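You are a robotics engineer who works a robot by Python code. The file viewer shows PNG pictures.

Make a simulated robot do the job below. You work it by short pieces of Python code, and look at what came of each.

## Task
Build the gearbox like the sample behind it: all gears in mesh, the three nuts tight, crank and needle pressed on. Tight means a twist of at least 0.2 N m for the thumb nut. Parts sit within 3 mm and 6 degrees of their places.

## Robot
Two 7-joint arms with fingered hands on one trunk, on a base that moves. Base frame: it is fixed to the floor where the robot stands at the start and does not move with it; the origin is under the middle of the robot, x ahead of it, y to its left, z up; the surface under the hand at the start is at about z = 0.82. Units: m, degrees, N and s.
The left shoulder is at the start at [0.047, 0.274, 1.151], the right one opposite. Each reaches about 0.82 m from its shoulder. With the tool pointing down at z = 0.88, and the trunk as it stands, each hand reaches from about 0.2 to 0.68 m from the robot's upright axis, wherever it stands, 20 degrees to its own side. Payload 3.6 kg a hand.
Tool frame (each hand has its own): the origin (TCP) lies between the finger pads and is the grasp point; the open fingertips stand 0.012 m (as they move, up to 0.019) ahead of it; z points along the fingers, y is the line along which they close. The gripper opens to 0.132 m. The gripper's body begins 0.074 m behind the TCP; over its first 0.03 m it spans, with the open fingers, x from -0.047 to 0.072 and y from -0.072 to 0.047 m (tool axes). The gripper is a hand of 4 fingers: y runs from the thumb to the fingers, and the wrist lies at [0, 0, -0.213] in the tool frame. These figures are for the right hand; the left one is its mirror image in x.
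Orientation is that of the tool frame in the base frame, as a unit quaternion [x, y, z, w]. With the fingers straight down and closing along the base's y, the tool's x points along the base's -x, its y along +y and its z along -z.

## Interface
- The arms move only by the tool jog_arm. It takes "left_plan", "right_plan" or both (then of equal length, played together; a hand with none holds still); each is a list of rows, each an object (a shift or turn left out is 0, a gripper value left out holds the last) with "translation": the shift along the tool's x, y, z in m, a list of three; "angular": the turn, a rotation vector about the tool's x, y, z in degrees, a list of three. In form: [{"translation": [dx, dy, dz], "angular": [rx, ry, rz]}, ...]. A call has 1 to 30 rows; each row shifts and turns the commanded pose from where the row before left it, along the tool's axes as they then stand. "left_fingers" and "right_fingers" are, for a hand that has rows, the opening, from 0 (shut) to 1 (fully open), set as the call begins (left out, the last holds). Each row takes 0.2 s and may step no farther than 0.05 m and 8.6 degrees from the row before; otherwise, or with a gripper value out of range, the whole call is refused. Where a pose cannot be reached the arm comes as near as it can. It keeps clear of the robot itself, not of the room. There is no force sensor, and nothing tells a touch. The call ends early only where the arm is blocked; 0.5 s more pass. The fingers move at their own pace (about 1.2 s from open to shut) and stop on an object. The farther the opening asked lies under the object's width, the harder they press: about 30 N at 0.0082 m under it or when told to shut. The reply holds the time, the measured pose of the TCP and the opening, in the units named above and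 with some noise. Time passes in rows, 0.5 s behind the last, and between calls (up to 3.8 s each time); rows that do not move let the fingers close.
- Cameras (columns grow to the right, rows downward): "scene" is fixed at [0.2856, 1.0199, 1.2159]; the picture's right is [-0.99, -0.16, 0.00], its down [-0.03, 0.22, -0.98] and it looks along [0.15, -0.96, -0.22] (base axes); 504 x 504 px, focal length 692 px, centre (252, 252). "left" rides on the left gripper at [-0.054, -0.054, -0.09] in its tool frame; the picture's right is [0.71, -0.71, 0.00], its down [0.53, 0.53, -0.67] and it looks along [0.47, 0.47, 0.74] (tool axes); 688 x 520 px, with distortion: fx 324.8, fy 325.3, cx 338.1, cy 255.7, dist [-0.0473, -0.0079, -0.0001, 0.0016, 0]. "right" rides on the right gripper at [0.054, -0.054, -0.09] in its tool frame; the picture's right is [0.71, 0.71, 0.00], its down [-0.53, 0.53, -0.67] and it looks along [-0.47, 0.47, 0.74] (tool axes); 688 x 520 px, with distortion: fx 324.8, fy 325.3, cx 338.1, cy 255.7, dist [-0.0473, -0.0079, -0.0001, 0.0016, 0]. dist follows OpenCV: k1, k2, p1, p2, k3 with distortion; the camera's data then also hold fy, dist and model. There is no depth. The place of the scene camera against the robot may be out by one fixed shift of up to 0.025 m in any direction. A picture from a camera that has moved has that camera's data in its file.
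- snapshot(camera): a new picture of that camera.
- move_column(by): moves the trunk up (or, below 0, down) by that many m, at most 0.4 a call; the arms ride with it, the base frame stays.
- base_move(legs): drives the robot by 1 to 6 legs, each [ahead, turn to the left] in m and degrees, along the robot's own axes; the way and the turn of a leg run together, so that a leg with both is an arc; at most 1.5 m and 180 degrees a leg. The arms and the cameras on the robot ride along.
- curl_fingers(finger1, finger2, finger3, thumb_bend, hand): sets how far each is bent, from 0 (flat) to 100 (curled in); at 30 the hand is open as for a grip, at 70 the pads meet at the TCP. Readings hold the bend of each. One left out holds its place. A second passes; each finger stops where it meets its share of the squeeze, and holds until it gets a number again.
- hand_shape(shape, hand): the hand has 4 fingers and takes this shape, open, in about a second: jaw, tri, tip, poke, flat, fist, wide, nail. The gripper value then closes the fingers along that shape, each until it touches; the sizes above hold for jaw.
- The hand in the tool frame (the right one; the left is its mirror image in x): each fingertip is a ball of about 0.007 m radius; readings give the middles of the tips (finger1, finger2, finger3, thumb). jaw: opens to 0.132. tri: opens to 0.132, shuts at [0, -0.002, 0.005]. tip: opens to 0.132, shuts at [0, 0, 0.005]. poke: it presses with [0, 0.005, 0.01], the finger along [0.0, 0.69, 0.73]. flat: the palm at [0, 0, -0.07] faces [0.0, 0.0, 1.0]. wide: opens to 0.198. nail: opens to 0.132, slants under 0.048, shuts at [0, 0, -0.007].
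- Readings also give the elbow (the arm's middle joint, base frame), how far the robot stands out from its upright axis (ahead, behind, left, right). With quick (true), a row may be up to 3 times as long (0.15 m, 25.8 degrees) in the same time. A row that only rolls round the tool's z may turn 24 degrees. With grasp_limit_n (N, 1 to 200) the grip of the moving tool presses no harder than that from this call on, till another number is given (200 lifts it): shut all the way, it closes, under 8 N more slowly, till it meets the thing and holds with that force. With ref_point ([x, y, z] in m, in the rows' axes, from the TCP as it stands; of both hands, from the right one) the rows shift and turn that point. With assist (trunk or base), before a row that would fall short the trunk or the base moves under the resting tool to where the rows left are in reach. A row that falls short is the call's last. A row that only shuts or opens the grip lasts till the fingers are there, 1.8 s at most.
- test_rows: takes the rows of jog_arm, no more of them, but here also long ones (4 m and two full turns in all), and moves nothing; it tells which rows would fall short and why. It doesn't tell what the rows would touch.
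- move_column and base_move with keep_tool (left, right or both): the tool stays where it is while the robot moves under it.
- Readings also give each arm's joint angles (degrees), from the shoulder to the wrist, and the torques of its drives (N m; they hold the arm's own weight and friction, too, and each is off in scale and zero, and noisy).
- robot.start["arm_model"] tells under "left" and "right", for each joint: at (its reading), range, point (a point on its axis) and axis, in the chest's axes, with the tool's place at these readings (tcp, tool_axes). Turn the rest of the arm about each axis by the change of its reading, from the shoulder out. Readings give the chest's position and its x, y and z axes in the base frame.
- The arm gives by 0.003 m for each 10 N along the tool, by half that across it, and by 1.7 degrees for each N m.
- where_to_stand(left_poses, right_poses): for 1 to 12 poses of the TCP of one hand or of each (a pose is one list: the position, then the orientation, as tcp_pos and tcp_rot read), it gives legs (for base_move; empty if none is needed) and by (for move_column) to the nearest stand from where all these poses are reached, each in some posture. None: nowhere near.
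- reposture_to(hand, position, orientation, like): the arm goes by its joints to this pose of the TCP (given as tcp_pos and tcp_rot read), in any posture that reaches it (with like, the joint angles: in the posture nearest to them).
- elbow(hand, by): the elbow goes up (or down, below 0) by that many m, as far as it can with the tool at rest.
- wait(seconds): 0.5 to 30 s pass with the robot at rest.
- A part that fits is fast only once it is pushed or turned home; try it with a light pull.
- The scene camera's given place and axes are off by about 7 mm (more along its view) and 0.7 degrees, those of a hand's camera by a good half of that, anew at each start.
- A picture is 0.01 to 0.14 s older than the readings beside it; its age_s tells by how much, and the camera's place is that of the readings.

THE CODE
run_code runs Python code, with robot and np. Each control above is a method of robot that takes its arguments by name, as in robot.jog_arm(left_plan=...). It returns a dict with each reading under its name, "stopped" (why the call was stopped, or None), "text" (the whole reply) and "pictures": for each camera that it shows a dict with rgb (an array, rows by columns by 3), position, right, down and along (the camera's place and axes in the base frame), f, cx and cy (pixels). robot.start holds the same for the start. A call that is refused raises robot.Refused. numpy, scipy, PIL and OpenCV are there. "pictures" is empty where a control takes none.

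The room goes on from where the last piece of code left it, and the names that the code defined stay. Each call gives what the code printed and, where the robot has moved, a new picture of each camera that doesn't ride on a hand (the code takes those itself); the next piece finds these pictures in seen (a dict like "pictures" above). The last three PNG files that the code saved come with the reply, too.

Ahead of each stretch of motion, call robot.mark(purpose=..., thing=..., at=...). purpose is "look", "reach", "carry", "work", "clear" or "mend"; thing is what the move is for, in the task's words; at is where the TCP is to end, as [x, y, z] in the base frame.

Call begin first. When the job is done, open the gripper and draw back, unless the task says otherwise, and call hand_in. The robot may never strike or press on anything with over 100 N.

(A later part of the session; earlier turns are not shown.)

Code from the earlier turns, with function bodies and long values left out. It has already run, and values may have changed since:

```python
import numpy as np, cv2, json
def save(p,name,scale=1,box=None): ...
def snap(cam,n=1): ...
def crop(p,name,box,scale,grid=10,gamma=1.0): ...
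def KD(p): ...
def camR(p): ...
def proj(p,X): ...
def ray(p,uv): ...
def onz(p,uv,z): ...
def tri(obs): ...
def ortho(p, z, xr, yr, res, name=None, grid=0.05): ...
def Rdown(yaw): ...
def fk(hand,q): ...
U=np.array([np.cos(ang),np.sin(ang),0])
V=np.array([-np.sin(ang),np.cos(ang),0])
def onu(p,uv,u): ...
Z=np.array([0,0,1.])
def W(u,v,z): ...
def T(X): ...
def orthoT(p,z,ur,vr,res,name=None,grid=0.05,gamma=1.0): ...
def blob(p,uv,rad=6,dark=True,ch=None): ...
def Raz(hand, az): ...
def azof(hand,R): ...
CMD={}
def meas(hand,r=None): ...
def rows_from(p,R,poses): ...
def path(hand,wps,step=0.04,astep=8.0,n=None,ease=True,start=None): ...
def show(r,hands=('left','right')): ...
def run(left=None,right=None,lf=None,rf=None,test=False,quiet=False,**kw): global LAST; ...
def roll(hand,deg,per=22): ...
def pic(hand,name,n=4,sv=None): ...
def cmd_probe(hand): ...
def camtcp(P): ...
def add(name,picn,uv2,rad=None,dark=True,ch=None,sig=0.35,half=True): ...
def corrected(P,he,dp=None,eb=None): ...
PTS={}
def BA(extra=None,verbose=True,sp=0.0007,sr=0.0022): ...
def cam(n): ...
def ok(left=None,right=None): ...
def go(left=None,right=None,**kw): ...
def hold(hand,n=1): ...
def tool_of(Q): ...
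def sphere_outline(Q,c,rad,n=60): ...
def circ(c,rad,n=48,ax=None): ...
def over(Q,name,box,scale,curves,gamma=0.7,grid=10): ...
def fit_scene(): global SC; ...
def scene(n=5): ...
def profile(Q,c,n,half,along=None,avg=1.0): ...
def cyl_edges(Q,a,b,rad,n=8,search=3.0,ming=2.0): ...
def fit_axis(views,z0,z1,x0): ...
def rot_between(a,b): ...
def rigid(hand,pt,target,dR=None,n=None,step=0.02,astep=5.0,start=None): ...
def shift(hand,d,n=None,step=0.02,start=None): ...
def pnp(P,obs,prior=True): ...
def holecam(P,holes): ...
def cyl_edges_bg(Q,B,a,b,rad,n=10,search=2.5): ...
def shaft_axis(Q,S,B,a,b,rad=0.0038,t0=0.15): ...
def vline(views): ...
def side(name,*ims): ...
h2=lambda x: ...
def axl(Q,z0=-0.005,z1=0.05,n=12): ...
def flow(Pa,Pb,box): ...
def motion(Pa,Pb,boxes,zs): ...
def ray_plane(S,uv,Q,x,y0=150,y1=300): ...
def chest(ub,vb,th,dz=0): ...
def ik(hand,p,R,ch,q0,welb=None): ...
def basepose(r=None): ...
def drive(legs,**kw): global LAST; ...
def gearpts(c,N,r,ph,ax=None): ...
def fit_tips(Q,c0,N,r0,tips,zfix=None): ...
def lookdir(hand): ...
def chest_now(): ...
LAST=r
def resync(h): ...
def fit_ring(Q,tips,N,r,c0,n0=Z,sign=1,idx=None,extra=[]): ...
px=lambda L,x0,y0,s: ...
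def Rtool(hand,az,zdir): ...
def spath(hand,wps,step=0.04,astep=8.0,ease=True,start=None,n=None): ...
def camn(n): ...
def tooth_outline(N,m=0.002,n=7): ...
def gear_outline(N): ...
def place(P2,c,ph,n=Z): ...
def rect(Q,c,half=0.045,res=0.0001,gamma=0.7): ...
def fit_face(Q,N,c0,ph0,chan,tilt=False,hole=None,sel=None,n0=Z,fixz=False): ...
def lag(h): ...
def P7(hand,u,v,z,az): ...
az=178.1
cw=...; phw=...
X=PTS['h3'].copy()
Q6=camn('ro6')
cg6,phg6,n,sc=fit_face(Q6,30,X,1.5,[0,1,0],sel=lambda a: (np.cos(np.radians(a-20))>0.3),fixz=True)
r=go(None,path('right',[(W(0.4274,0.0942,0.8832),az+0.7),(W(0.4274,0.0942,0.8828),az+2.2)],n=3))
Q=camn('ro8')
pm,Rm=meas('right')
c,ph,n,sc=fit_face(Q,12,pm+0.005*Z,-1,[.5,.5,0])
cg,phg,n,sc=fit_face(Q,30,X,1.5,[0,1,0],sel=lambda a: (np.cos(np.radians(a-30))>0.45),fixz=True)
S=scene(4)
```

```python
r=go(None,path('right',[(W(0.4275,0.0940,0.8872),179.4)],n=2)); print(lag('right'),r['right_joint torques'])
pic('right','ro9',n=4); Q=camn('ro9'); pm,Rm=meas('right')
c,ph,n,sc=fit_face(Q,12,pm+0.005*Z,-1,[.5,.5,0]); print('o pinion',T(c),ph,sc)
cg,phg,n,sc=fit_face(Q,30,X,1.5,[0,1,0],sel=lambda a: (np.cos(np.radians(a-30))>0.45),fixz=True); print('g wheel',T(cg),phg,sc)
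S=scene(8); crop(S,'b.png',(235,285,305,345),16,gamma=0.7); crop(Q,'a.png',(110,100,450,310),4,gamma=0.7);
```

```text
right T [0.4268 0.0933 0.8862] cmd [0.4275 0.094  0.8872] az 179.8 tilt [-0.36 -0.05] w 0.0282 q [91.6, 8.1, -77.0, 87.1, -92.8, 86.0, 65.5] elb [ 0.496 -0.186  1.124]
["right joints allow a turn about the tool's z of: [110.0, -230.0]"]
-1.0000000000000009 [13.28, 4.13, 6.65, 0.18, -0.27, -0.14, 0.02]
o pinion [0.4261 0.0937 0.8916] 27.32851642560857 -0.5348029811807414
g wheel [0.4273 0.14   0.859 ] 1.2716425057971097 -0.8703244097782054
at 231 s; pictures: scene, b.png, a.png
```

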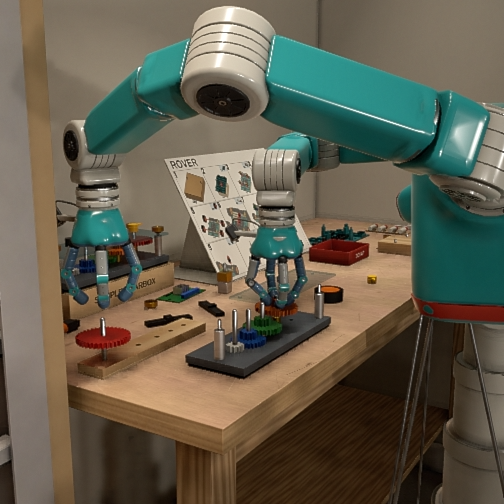

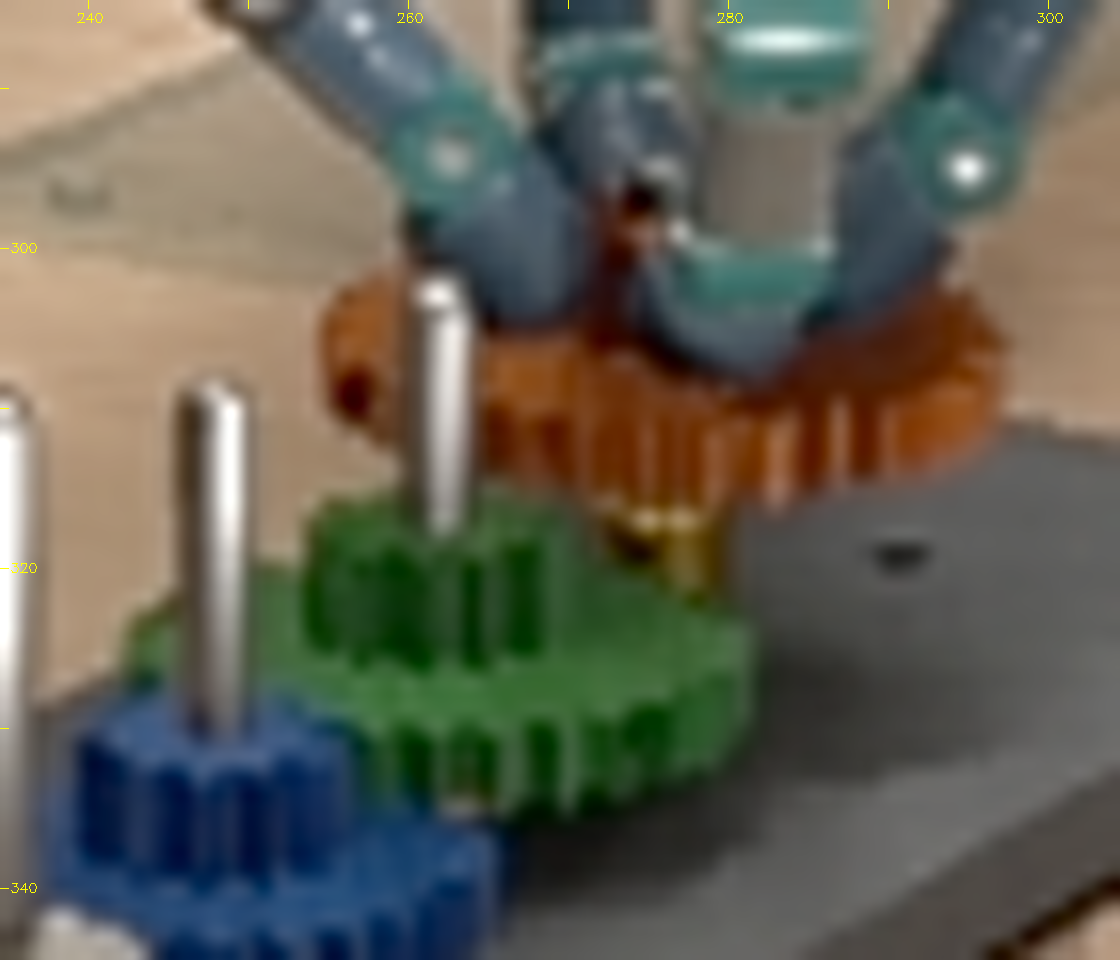

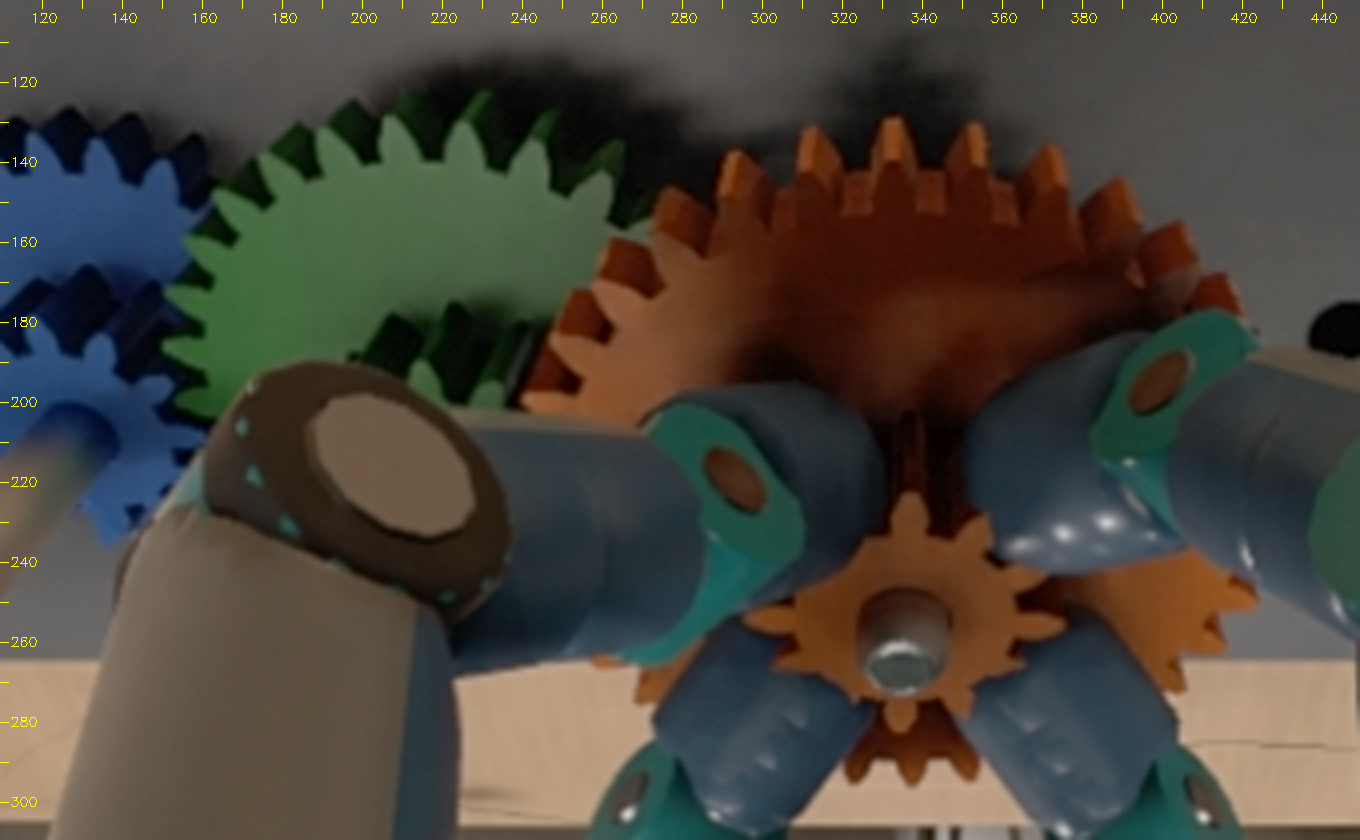

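```python
def ring(c,r,n=80): 
    t=np.linspace(0,2*np.pi,n,endpoint=False); return c+r*(np.cos(t)[:,None]*U+np.sin(t)[:,None]*V)
S=scene(12)
g=W(0.4281,0.1407,0); o=W(0.4281,0.0946,0); b=W(0.4282,0.1827,0)
zb=0.8434
a1=over(S,'b.png',(235,285,305,345),18,[(ring(g+(zb+0.030)*Z,0.0135,40),0),(ring(g+(zb+0.010)*Z,0.0315),0),(ring(g+(zb+0.018)*Z,0.0315),0),(ring(o+(zb+0.030)*Z,0.0355),2),(ring(o+(zb+0.038)*Z,0.0355),2),(ring(o+(zb+0.020)*Z,0.007,20),1)]);
print(LAST['right_fingertips'],LAST['right_bend'])
crop(Q,'a.png',(220,120,440,320),6,gamma=0.6);
```

```text
[[0.0142, -0.0004, 0.0026], [-0.0002, 0.0148, 0.0023], [-0.0157, -0.0002, 0.0021], [0.0003, -0.0127, 0.002]] [67.0, 67.0, 67.0, 63.0]
at 231 s; pictures: b.png, a.png
```

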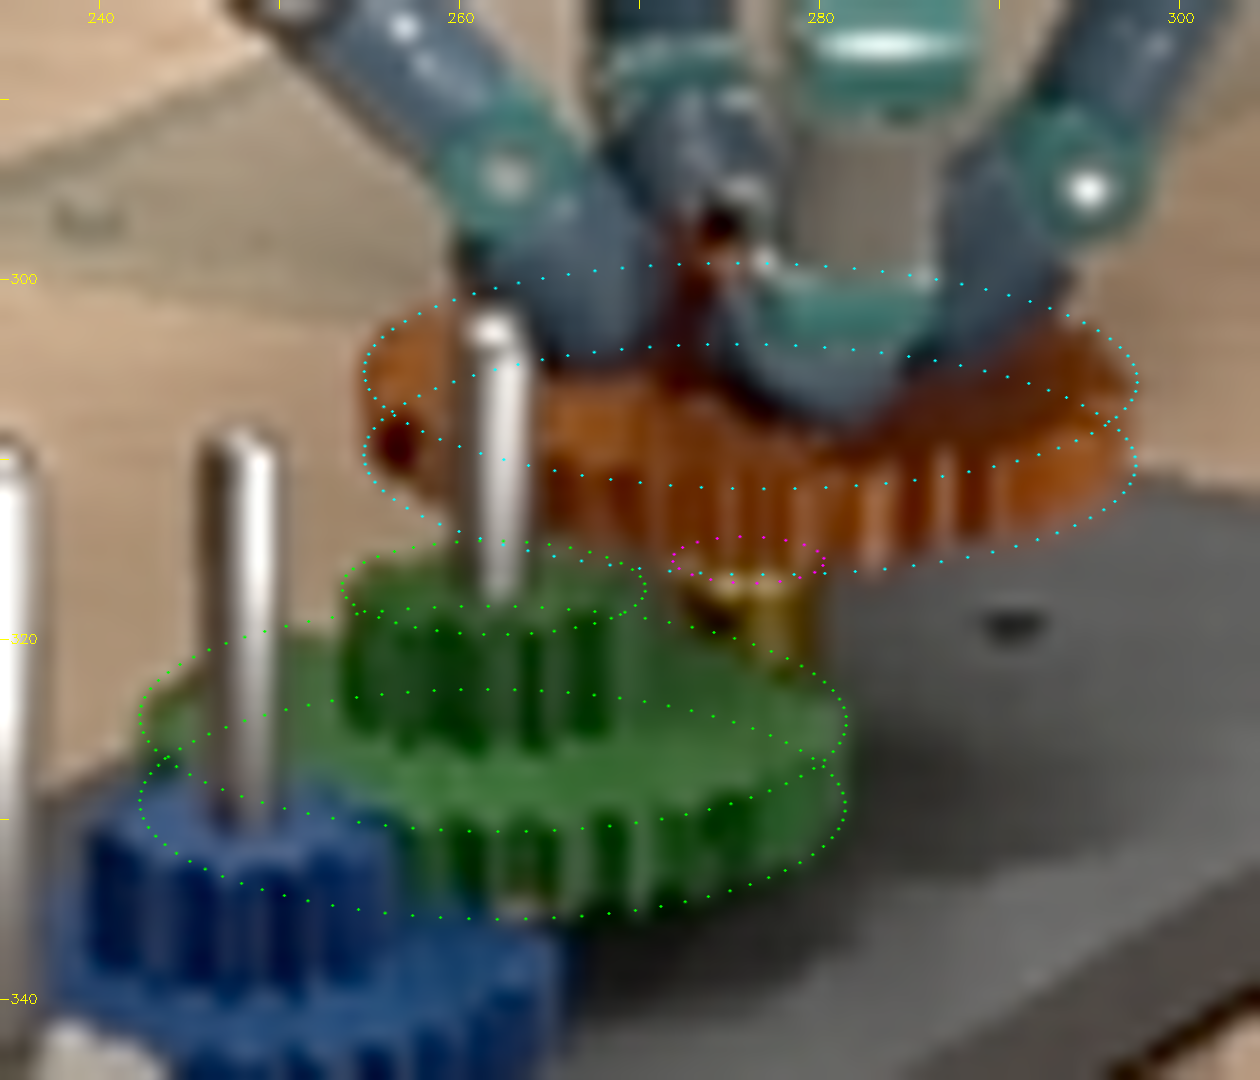

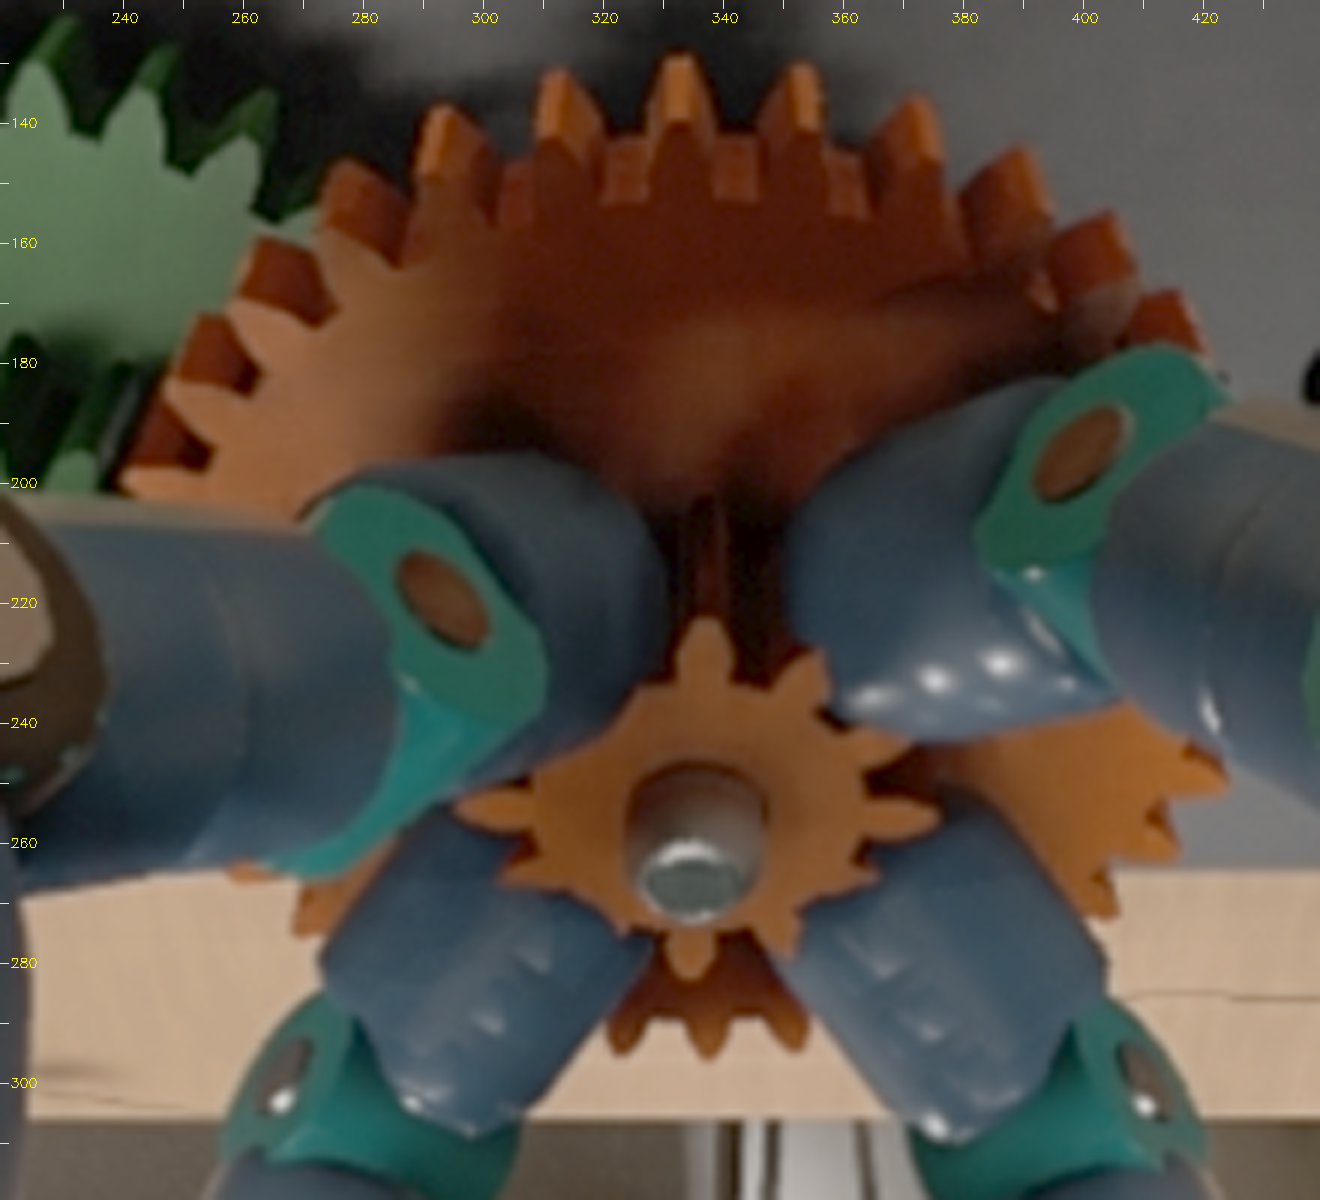

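```python
r=go(None,path('right',[(W(0.4275,0.0940,0.8835),179.4)],n=2)); print(lag('right'),r['right_joint torques'])
def phases(name):
    pic('right',name,n=3); Q=camn(name); pm,Rm=meas('right')
    c,ph,n,sc=fit_face(Q,12,pm+0.005*Z,azof('right',Rm)%360-182,[.5,.5,0]); print('o pinion',T(c),ph,sc,proj(Q,c))
    cg,phg,n,sc=fit_face(Q,30,X,1.5,[0,1,0],sel=lambda a: (np.cos(np.radians(a-30))>0.45),fixz=True); print('g wheel',T(cg),phg,sc)
    return Q
if lag('right')>0.4:
    r=go(None,path('right',[(W(0.4275,0.0940,0.8832),186.5)],n=3,ease=False)); print(lag('right'),r['right_joint torques'],r['right_fingertips'])
Q=phases('ro10')
S=scene(6); crop(S,'b.png',(225,285,305,360),14,gamma=0.7); crop(Q,'a.png',(110,100,450,310),4,gamma=0.7);
```

```text
right T [0.4258 0.0944 0.8842] cmd [0.4275 0.094  0.8835] az 179.6 tilt [-0.11  0.02] w 0.0277 q [91.4, 8.1, -77.3, 87.2, -93.3, 85.7, 65.6] elb [ 0.497 -0.185  1.12 ]
["right joints allow a turn about the tool's z of: [110.0, -230.0]"]
0.7000000000000339 [12.16, 2.82, 5.86, -0.02, -0.02, -0.16, 0.02]
right T [0.4277 0.0935 0.8823] cmd [0.4275 0.094  0.8832] az 186.6 tilt [-0.03 -0.23] w 0.0269 q [91.6, 7.9, -77.6, 86.9, -93.1, 85.6, 58.7] elb [ 0.494 -0.186  1.122]
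["right joints allow a turn about the tool's z of: [110.0, -230.0]"]
-0.9000000000000119 [12.3, 3.0, 6.55, -0.21, -0.27, -0.32, 0.03] [[0.0142, -0.0004, 0.0026], [-0.0002, 0.0148, 0.0023], [-0.0139, -0.0004, 0.0023], [0.0003, -0.0127, 0.002]]
o pinion [0.4277 0.0937 0.8877] 4.53490736718186 -0.5243493580477505 [[335.5422 255.3916]]
g wheel [0.4259 0.1404 0.859 ] 7.980936347509549 -0.8845877532826202
at 233 s; pictures: scene, b.png, a.png
```

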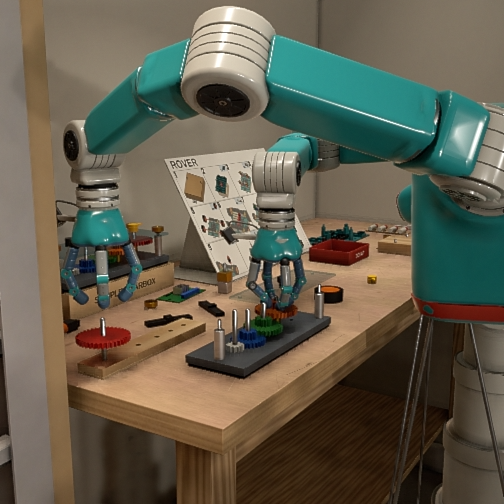

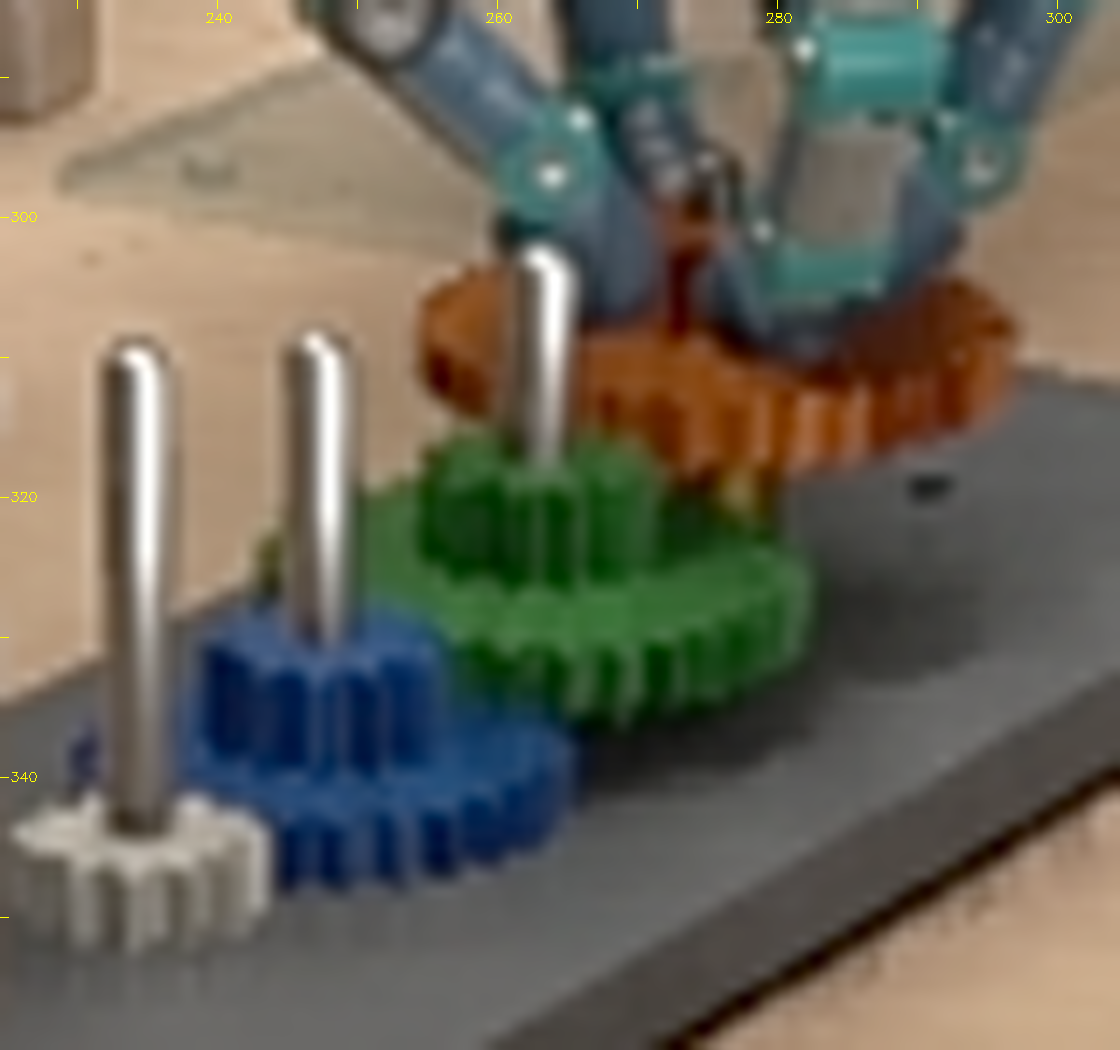

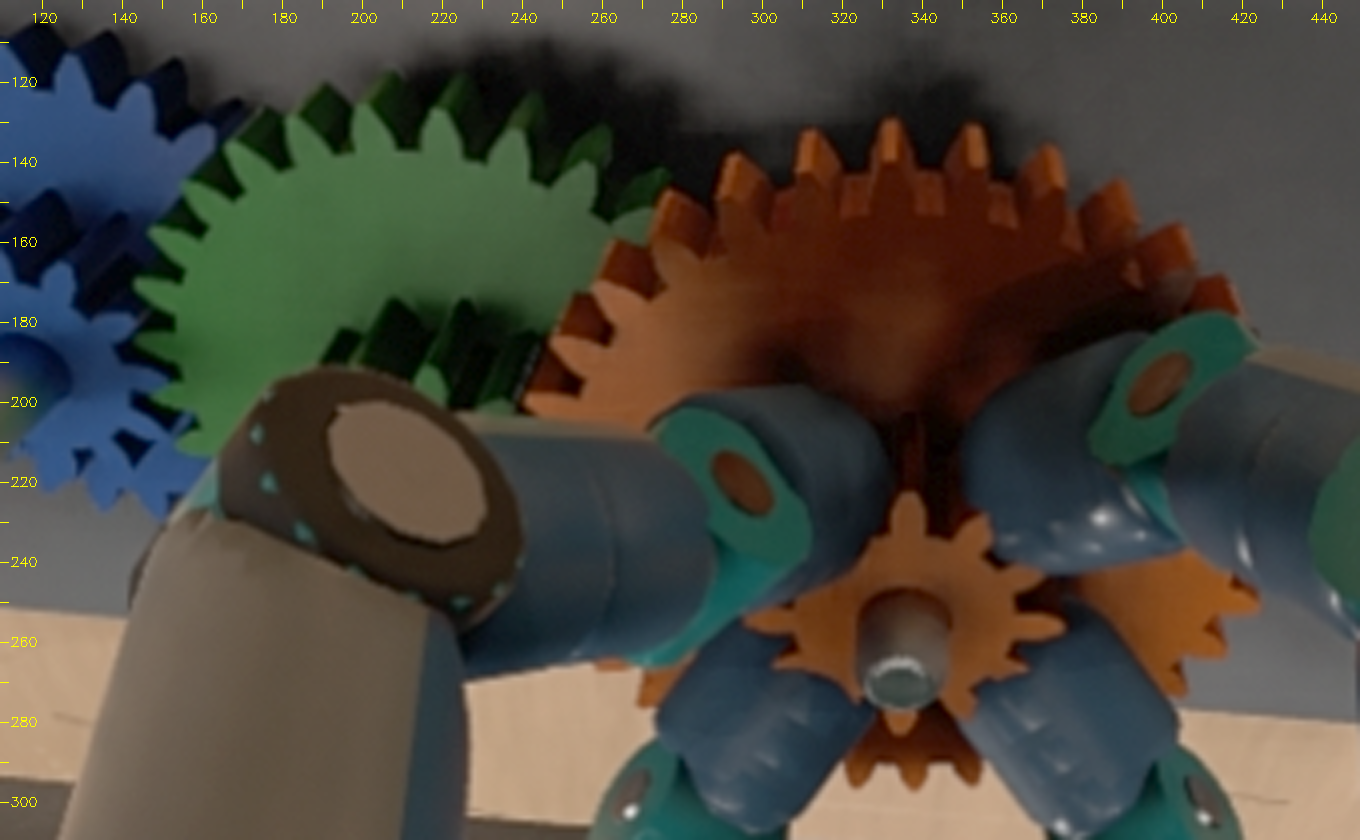

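```python
robot.mark(purpose='carry',thing='orange gear',at=W(0.4275,0.094,0.876).tolist())
r=go(None,path('right',[(W(0.4275,0.0940,0.8765),186.5)],n=2)); print(lag('right'),r['right_joint torques'],r['right_fingertips'])
S=scene(6)
over(S,'b.png',(235,285,305,345),18,[(ring(o+(zb+0.020)*Z,0.0355),2),(ring(o+(zb+0.028)*Z,0.0355),2)]);
```

```text
right T [0.4268 0.0943 0.8762] cmd [0.4275 0.094  0.8765] az 186.4 tilt [ 0.21 -0.15] w 0.0271 q [91.1, 7.8, -78.1, 86.8, -93.7, 85.1, 58.9] elb [ 0.498 -0.185  1.12 ]
["right joints allow a turn about the tool's z of: [110.0, -230.0]"]
-0.29999999999996696 [12.34, 2.11, 5.68, 0.39, 0.02, -0.34, 0.0] [[0.0142, -0.0004, 0.0026], [-0.0002, 0.0148, 0.0023], [-0.0139, -0.0004, 0.0023], [0.0003, -0.0127, 0.002]]
at 234 s; pictures: scene, b.png
```

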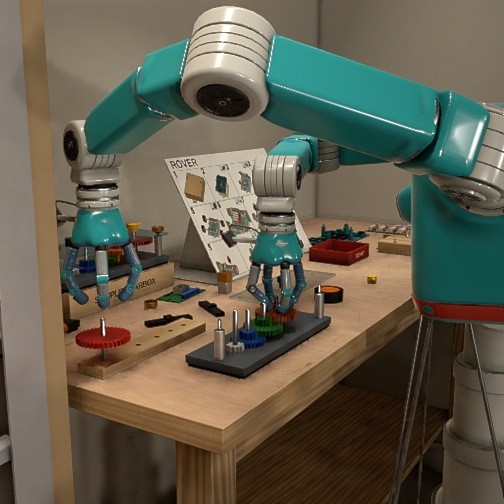

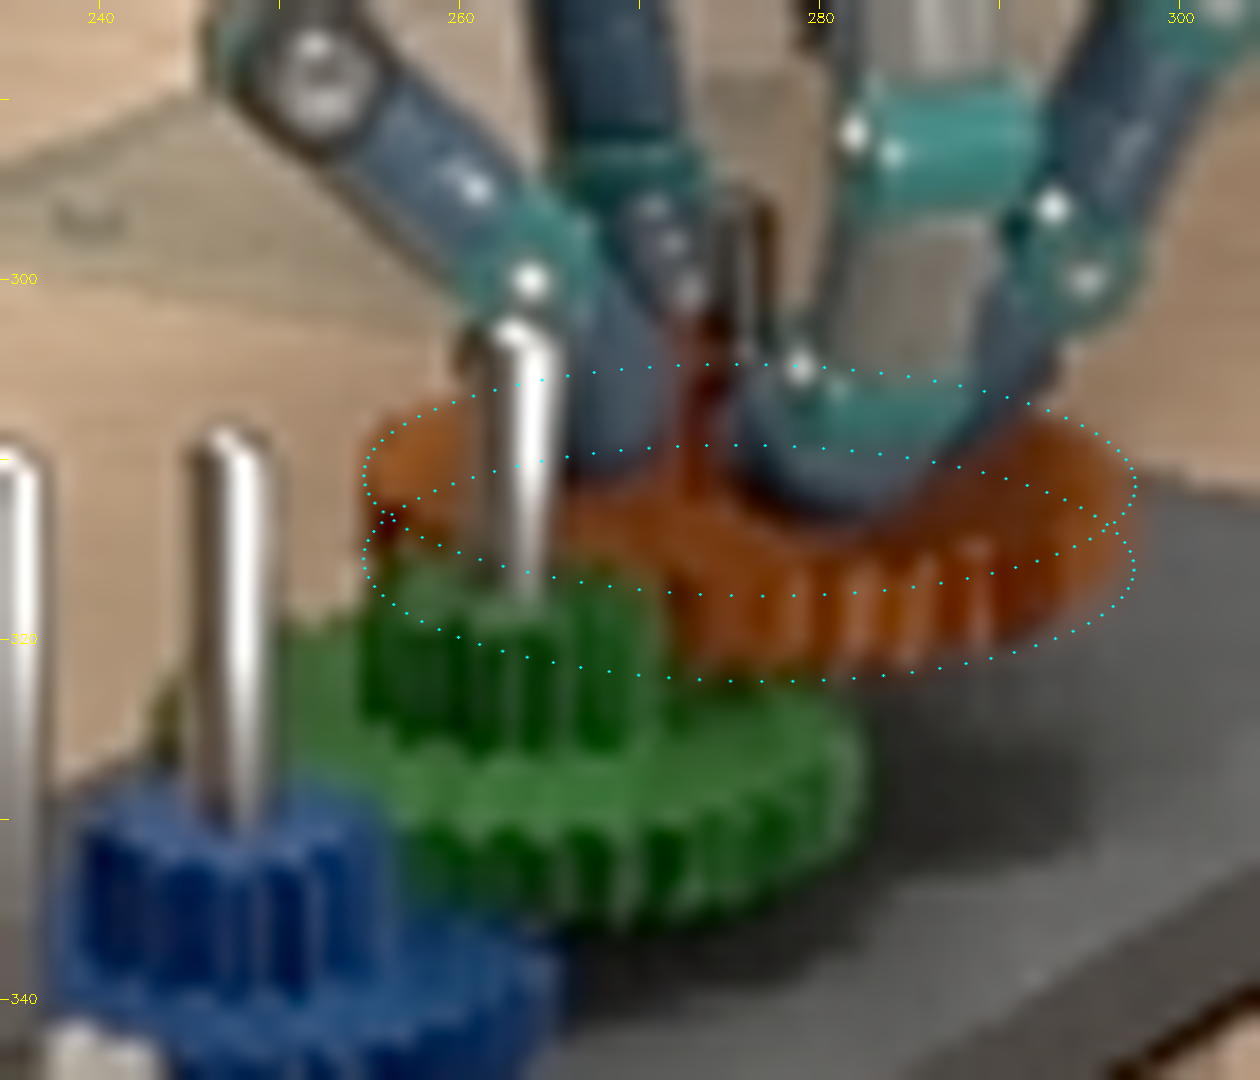

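```python
robot.mark(purpose='clear',thing='orange gear',at=W(0.45,0.06,0.94).tolist())
p=hold('right',1)+path('right',[(W(0.4275,0.094,0.915),186.5),(W(0.455,0.05,0.942),184),(W(0.485,-0.28,0.93),180),(W(0.44,-0.48,0.91),180),(W(0.3965,-0.5412,0.888),180)],step=0.042)
print(len(p),[T(x[0]).round(3).tolist() for x in p]); assert ok(None,p)
r=run(None,p[:4],rf=0.036/0.132)
pic('right','ro11',n=4,sv='r.png'); S=scene(6); over(S,'b.png',(210,275,330,365),10,[(ring(o+(zb+0.020)*Z,0.0355),2)]);
robot.mark(purpose='reach',thing='long spacer',at=W(0.3965,-0.5412,0.8475).tolist())
r=run(None,p[4:])
pic('right','rs1',sv='r2.png')
```

```text
20 [[0.428, 0.094, 0.876], [0.428, 0.094, 0.899], [0.437, 0.081, 0.931], [0.456, 0.048, 0.942], [0.468, 0.01, 0.942], [0.477, -0.029, 0.941], [0.483, -0.068, 0.94], [0.486, -0.108, 0.938], [0.487, -0.148, 0.937], [0.488, -0.188, 0.935], [0.487, -0.228, 0.933], [0.485, -0.268, 0.931], [0.483, -0.308, 0.928], [0.479, -0.347, 0.926], [0.471, -0.387, 0.922], [0.461, -0.425, 0.918], [0.448, -0.462, 0.913], [0.43, -0.497, 0.906], [0.408, -0.528, 0.894], [0.396, -0.541, 0.888]]
right T [0.4535 0.0485 0.9426] cmd [0.4557 0.0483 0.942 ] az 183.9 tilt [0.26 0.19] w 0.0371 q [94.0, 19.1, -72.5, 96.1, -88.0, 90.0, 60.0] elb [ 0.518 -0.232  1.157]
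["right joints allow a turn about the tool's z of: [110.0, -230.0]"]
right T [ 0.4001 -0.5421  0.8877] cmd [ 0.3965 -0.5412  0.888 ] az 180.2 tilt [0.13 0.09] w 0.036 q [51.5, 135.8, -88.9, 137.4, -83.0, 47.2, -21.0] elb [ 0.188 -0.606  1.296]
["right joints allow a turn about the tool's z of: [190.0, -150.0]"]
at 240 s; pictures: scene, r.png, b.png, r2.png
```

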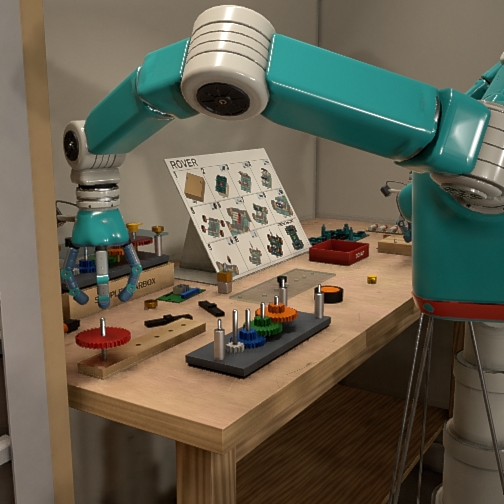

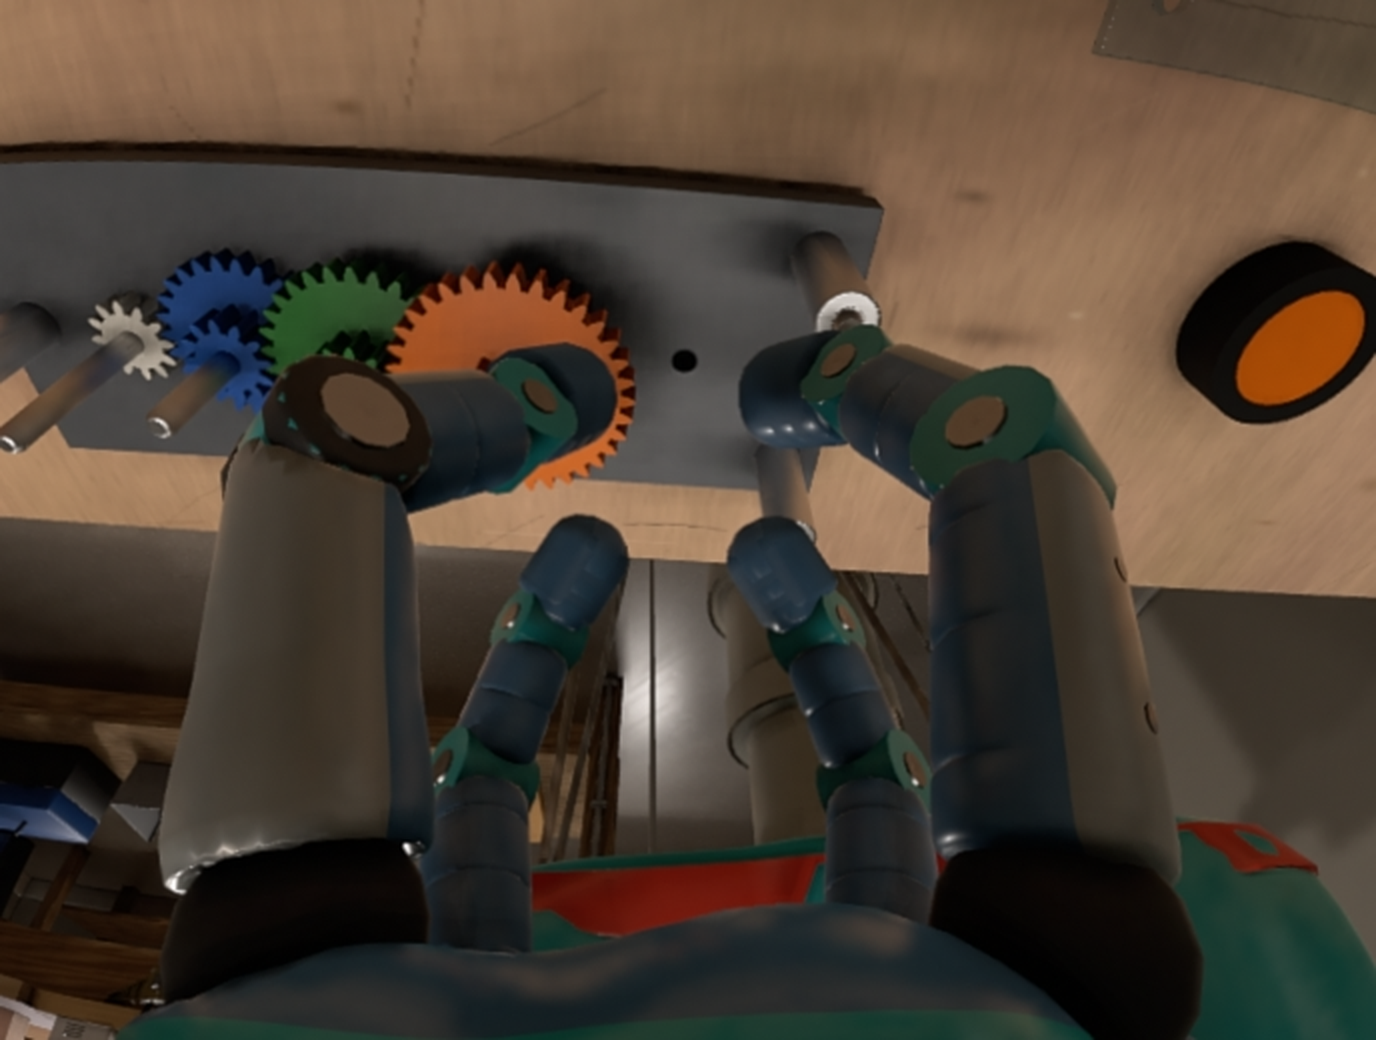

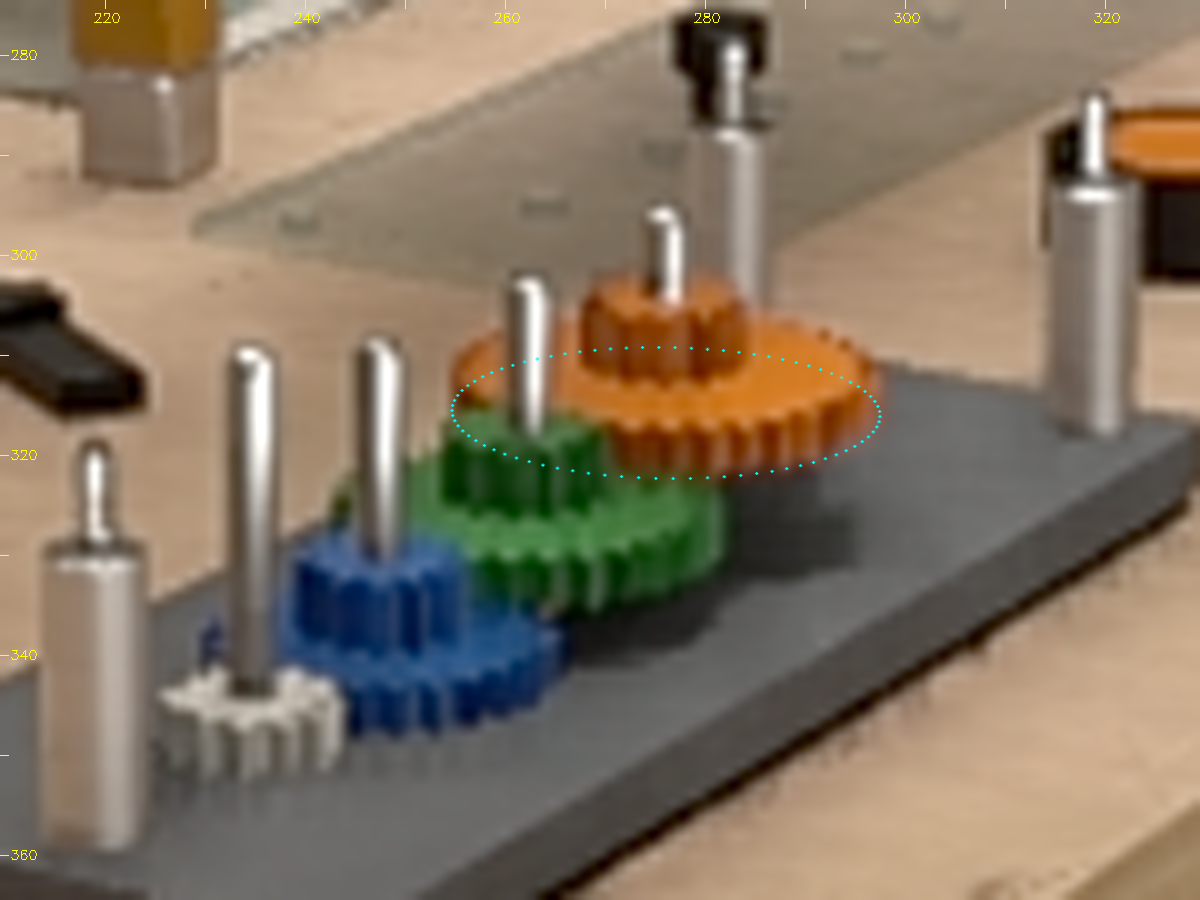

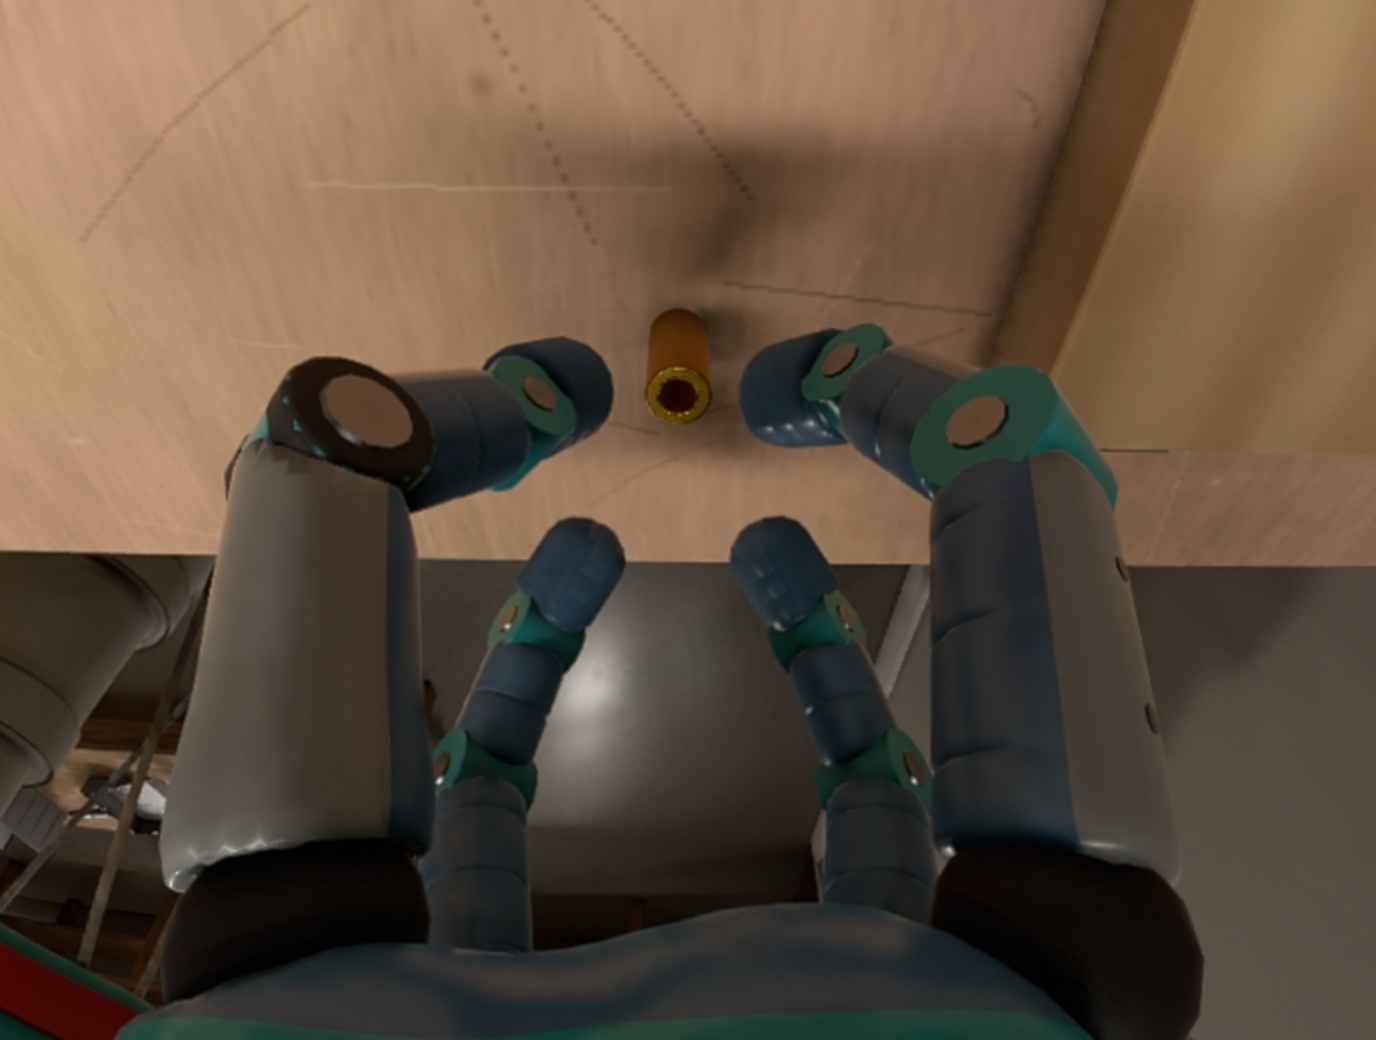

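```python
Q=camn('rs1'); crop(Q,'a.png',(305,140,375,225),12,gamma=0.7)
for z in (0.8515,0.853): print(T(onz(Q,(339,197.3),z)))
pm,Rm=meas('right'); print(T(pm))
Qb=camn('lr2'); print('red top',[T(onz(Qb,(344.6,198.2),z)) for z in (0.9015,0.904)],T(meas('left')[0]),T(CMD['left'][0]))
Qo=camn('ro11'); X4=PTS['h4'].copy(); X4[2]=0.869
co,pho,n,sc=fit_face(Qo,34,X4,8,[0.5,0.5,-0.5],sel=lambda a: (np.cos(np.radians(a+20))>0.15),fixz=True); print('orange wheel',T(co),pho,sc,'h5',T(onz(Qo,(342,180.2),0.8405)))
over(Qo,'b.png',(170,110,370,260),6,[place(gear_outline(34)[0],co,pho)]);
```

```text
[ 0.3962 -0.5425  0.8515]
[ 0.3971 -0.5425  0.853 ]
[ 0.4001 -0.5421  0.8877]
red top [array([0.5749, 0.3495, 0.9015]), array([0.5764, 0.3496, 0.904 ])] [0.5701 0.3469 0.9366] [0.5719 0.3468 0.94  ]
orange wheel [0.4254 0.0953 0.869 ] 5.074340003349899 -0.8426520804787707 h5 [0.4245 0.0444 0.8405]
at 240 s; pictures: a.png, b.png
```

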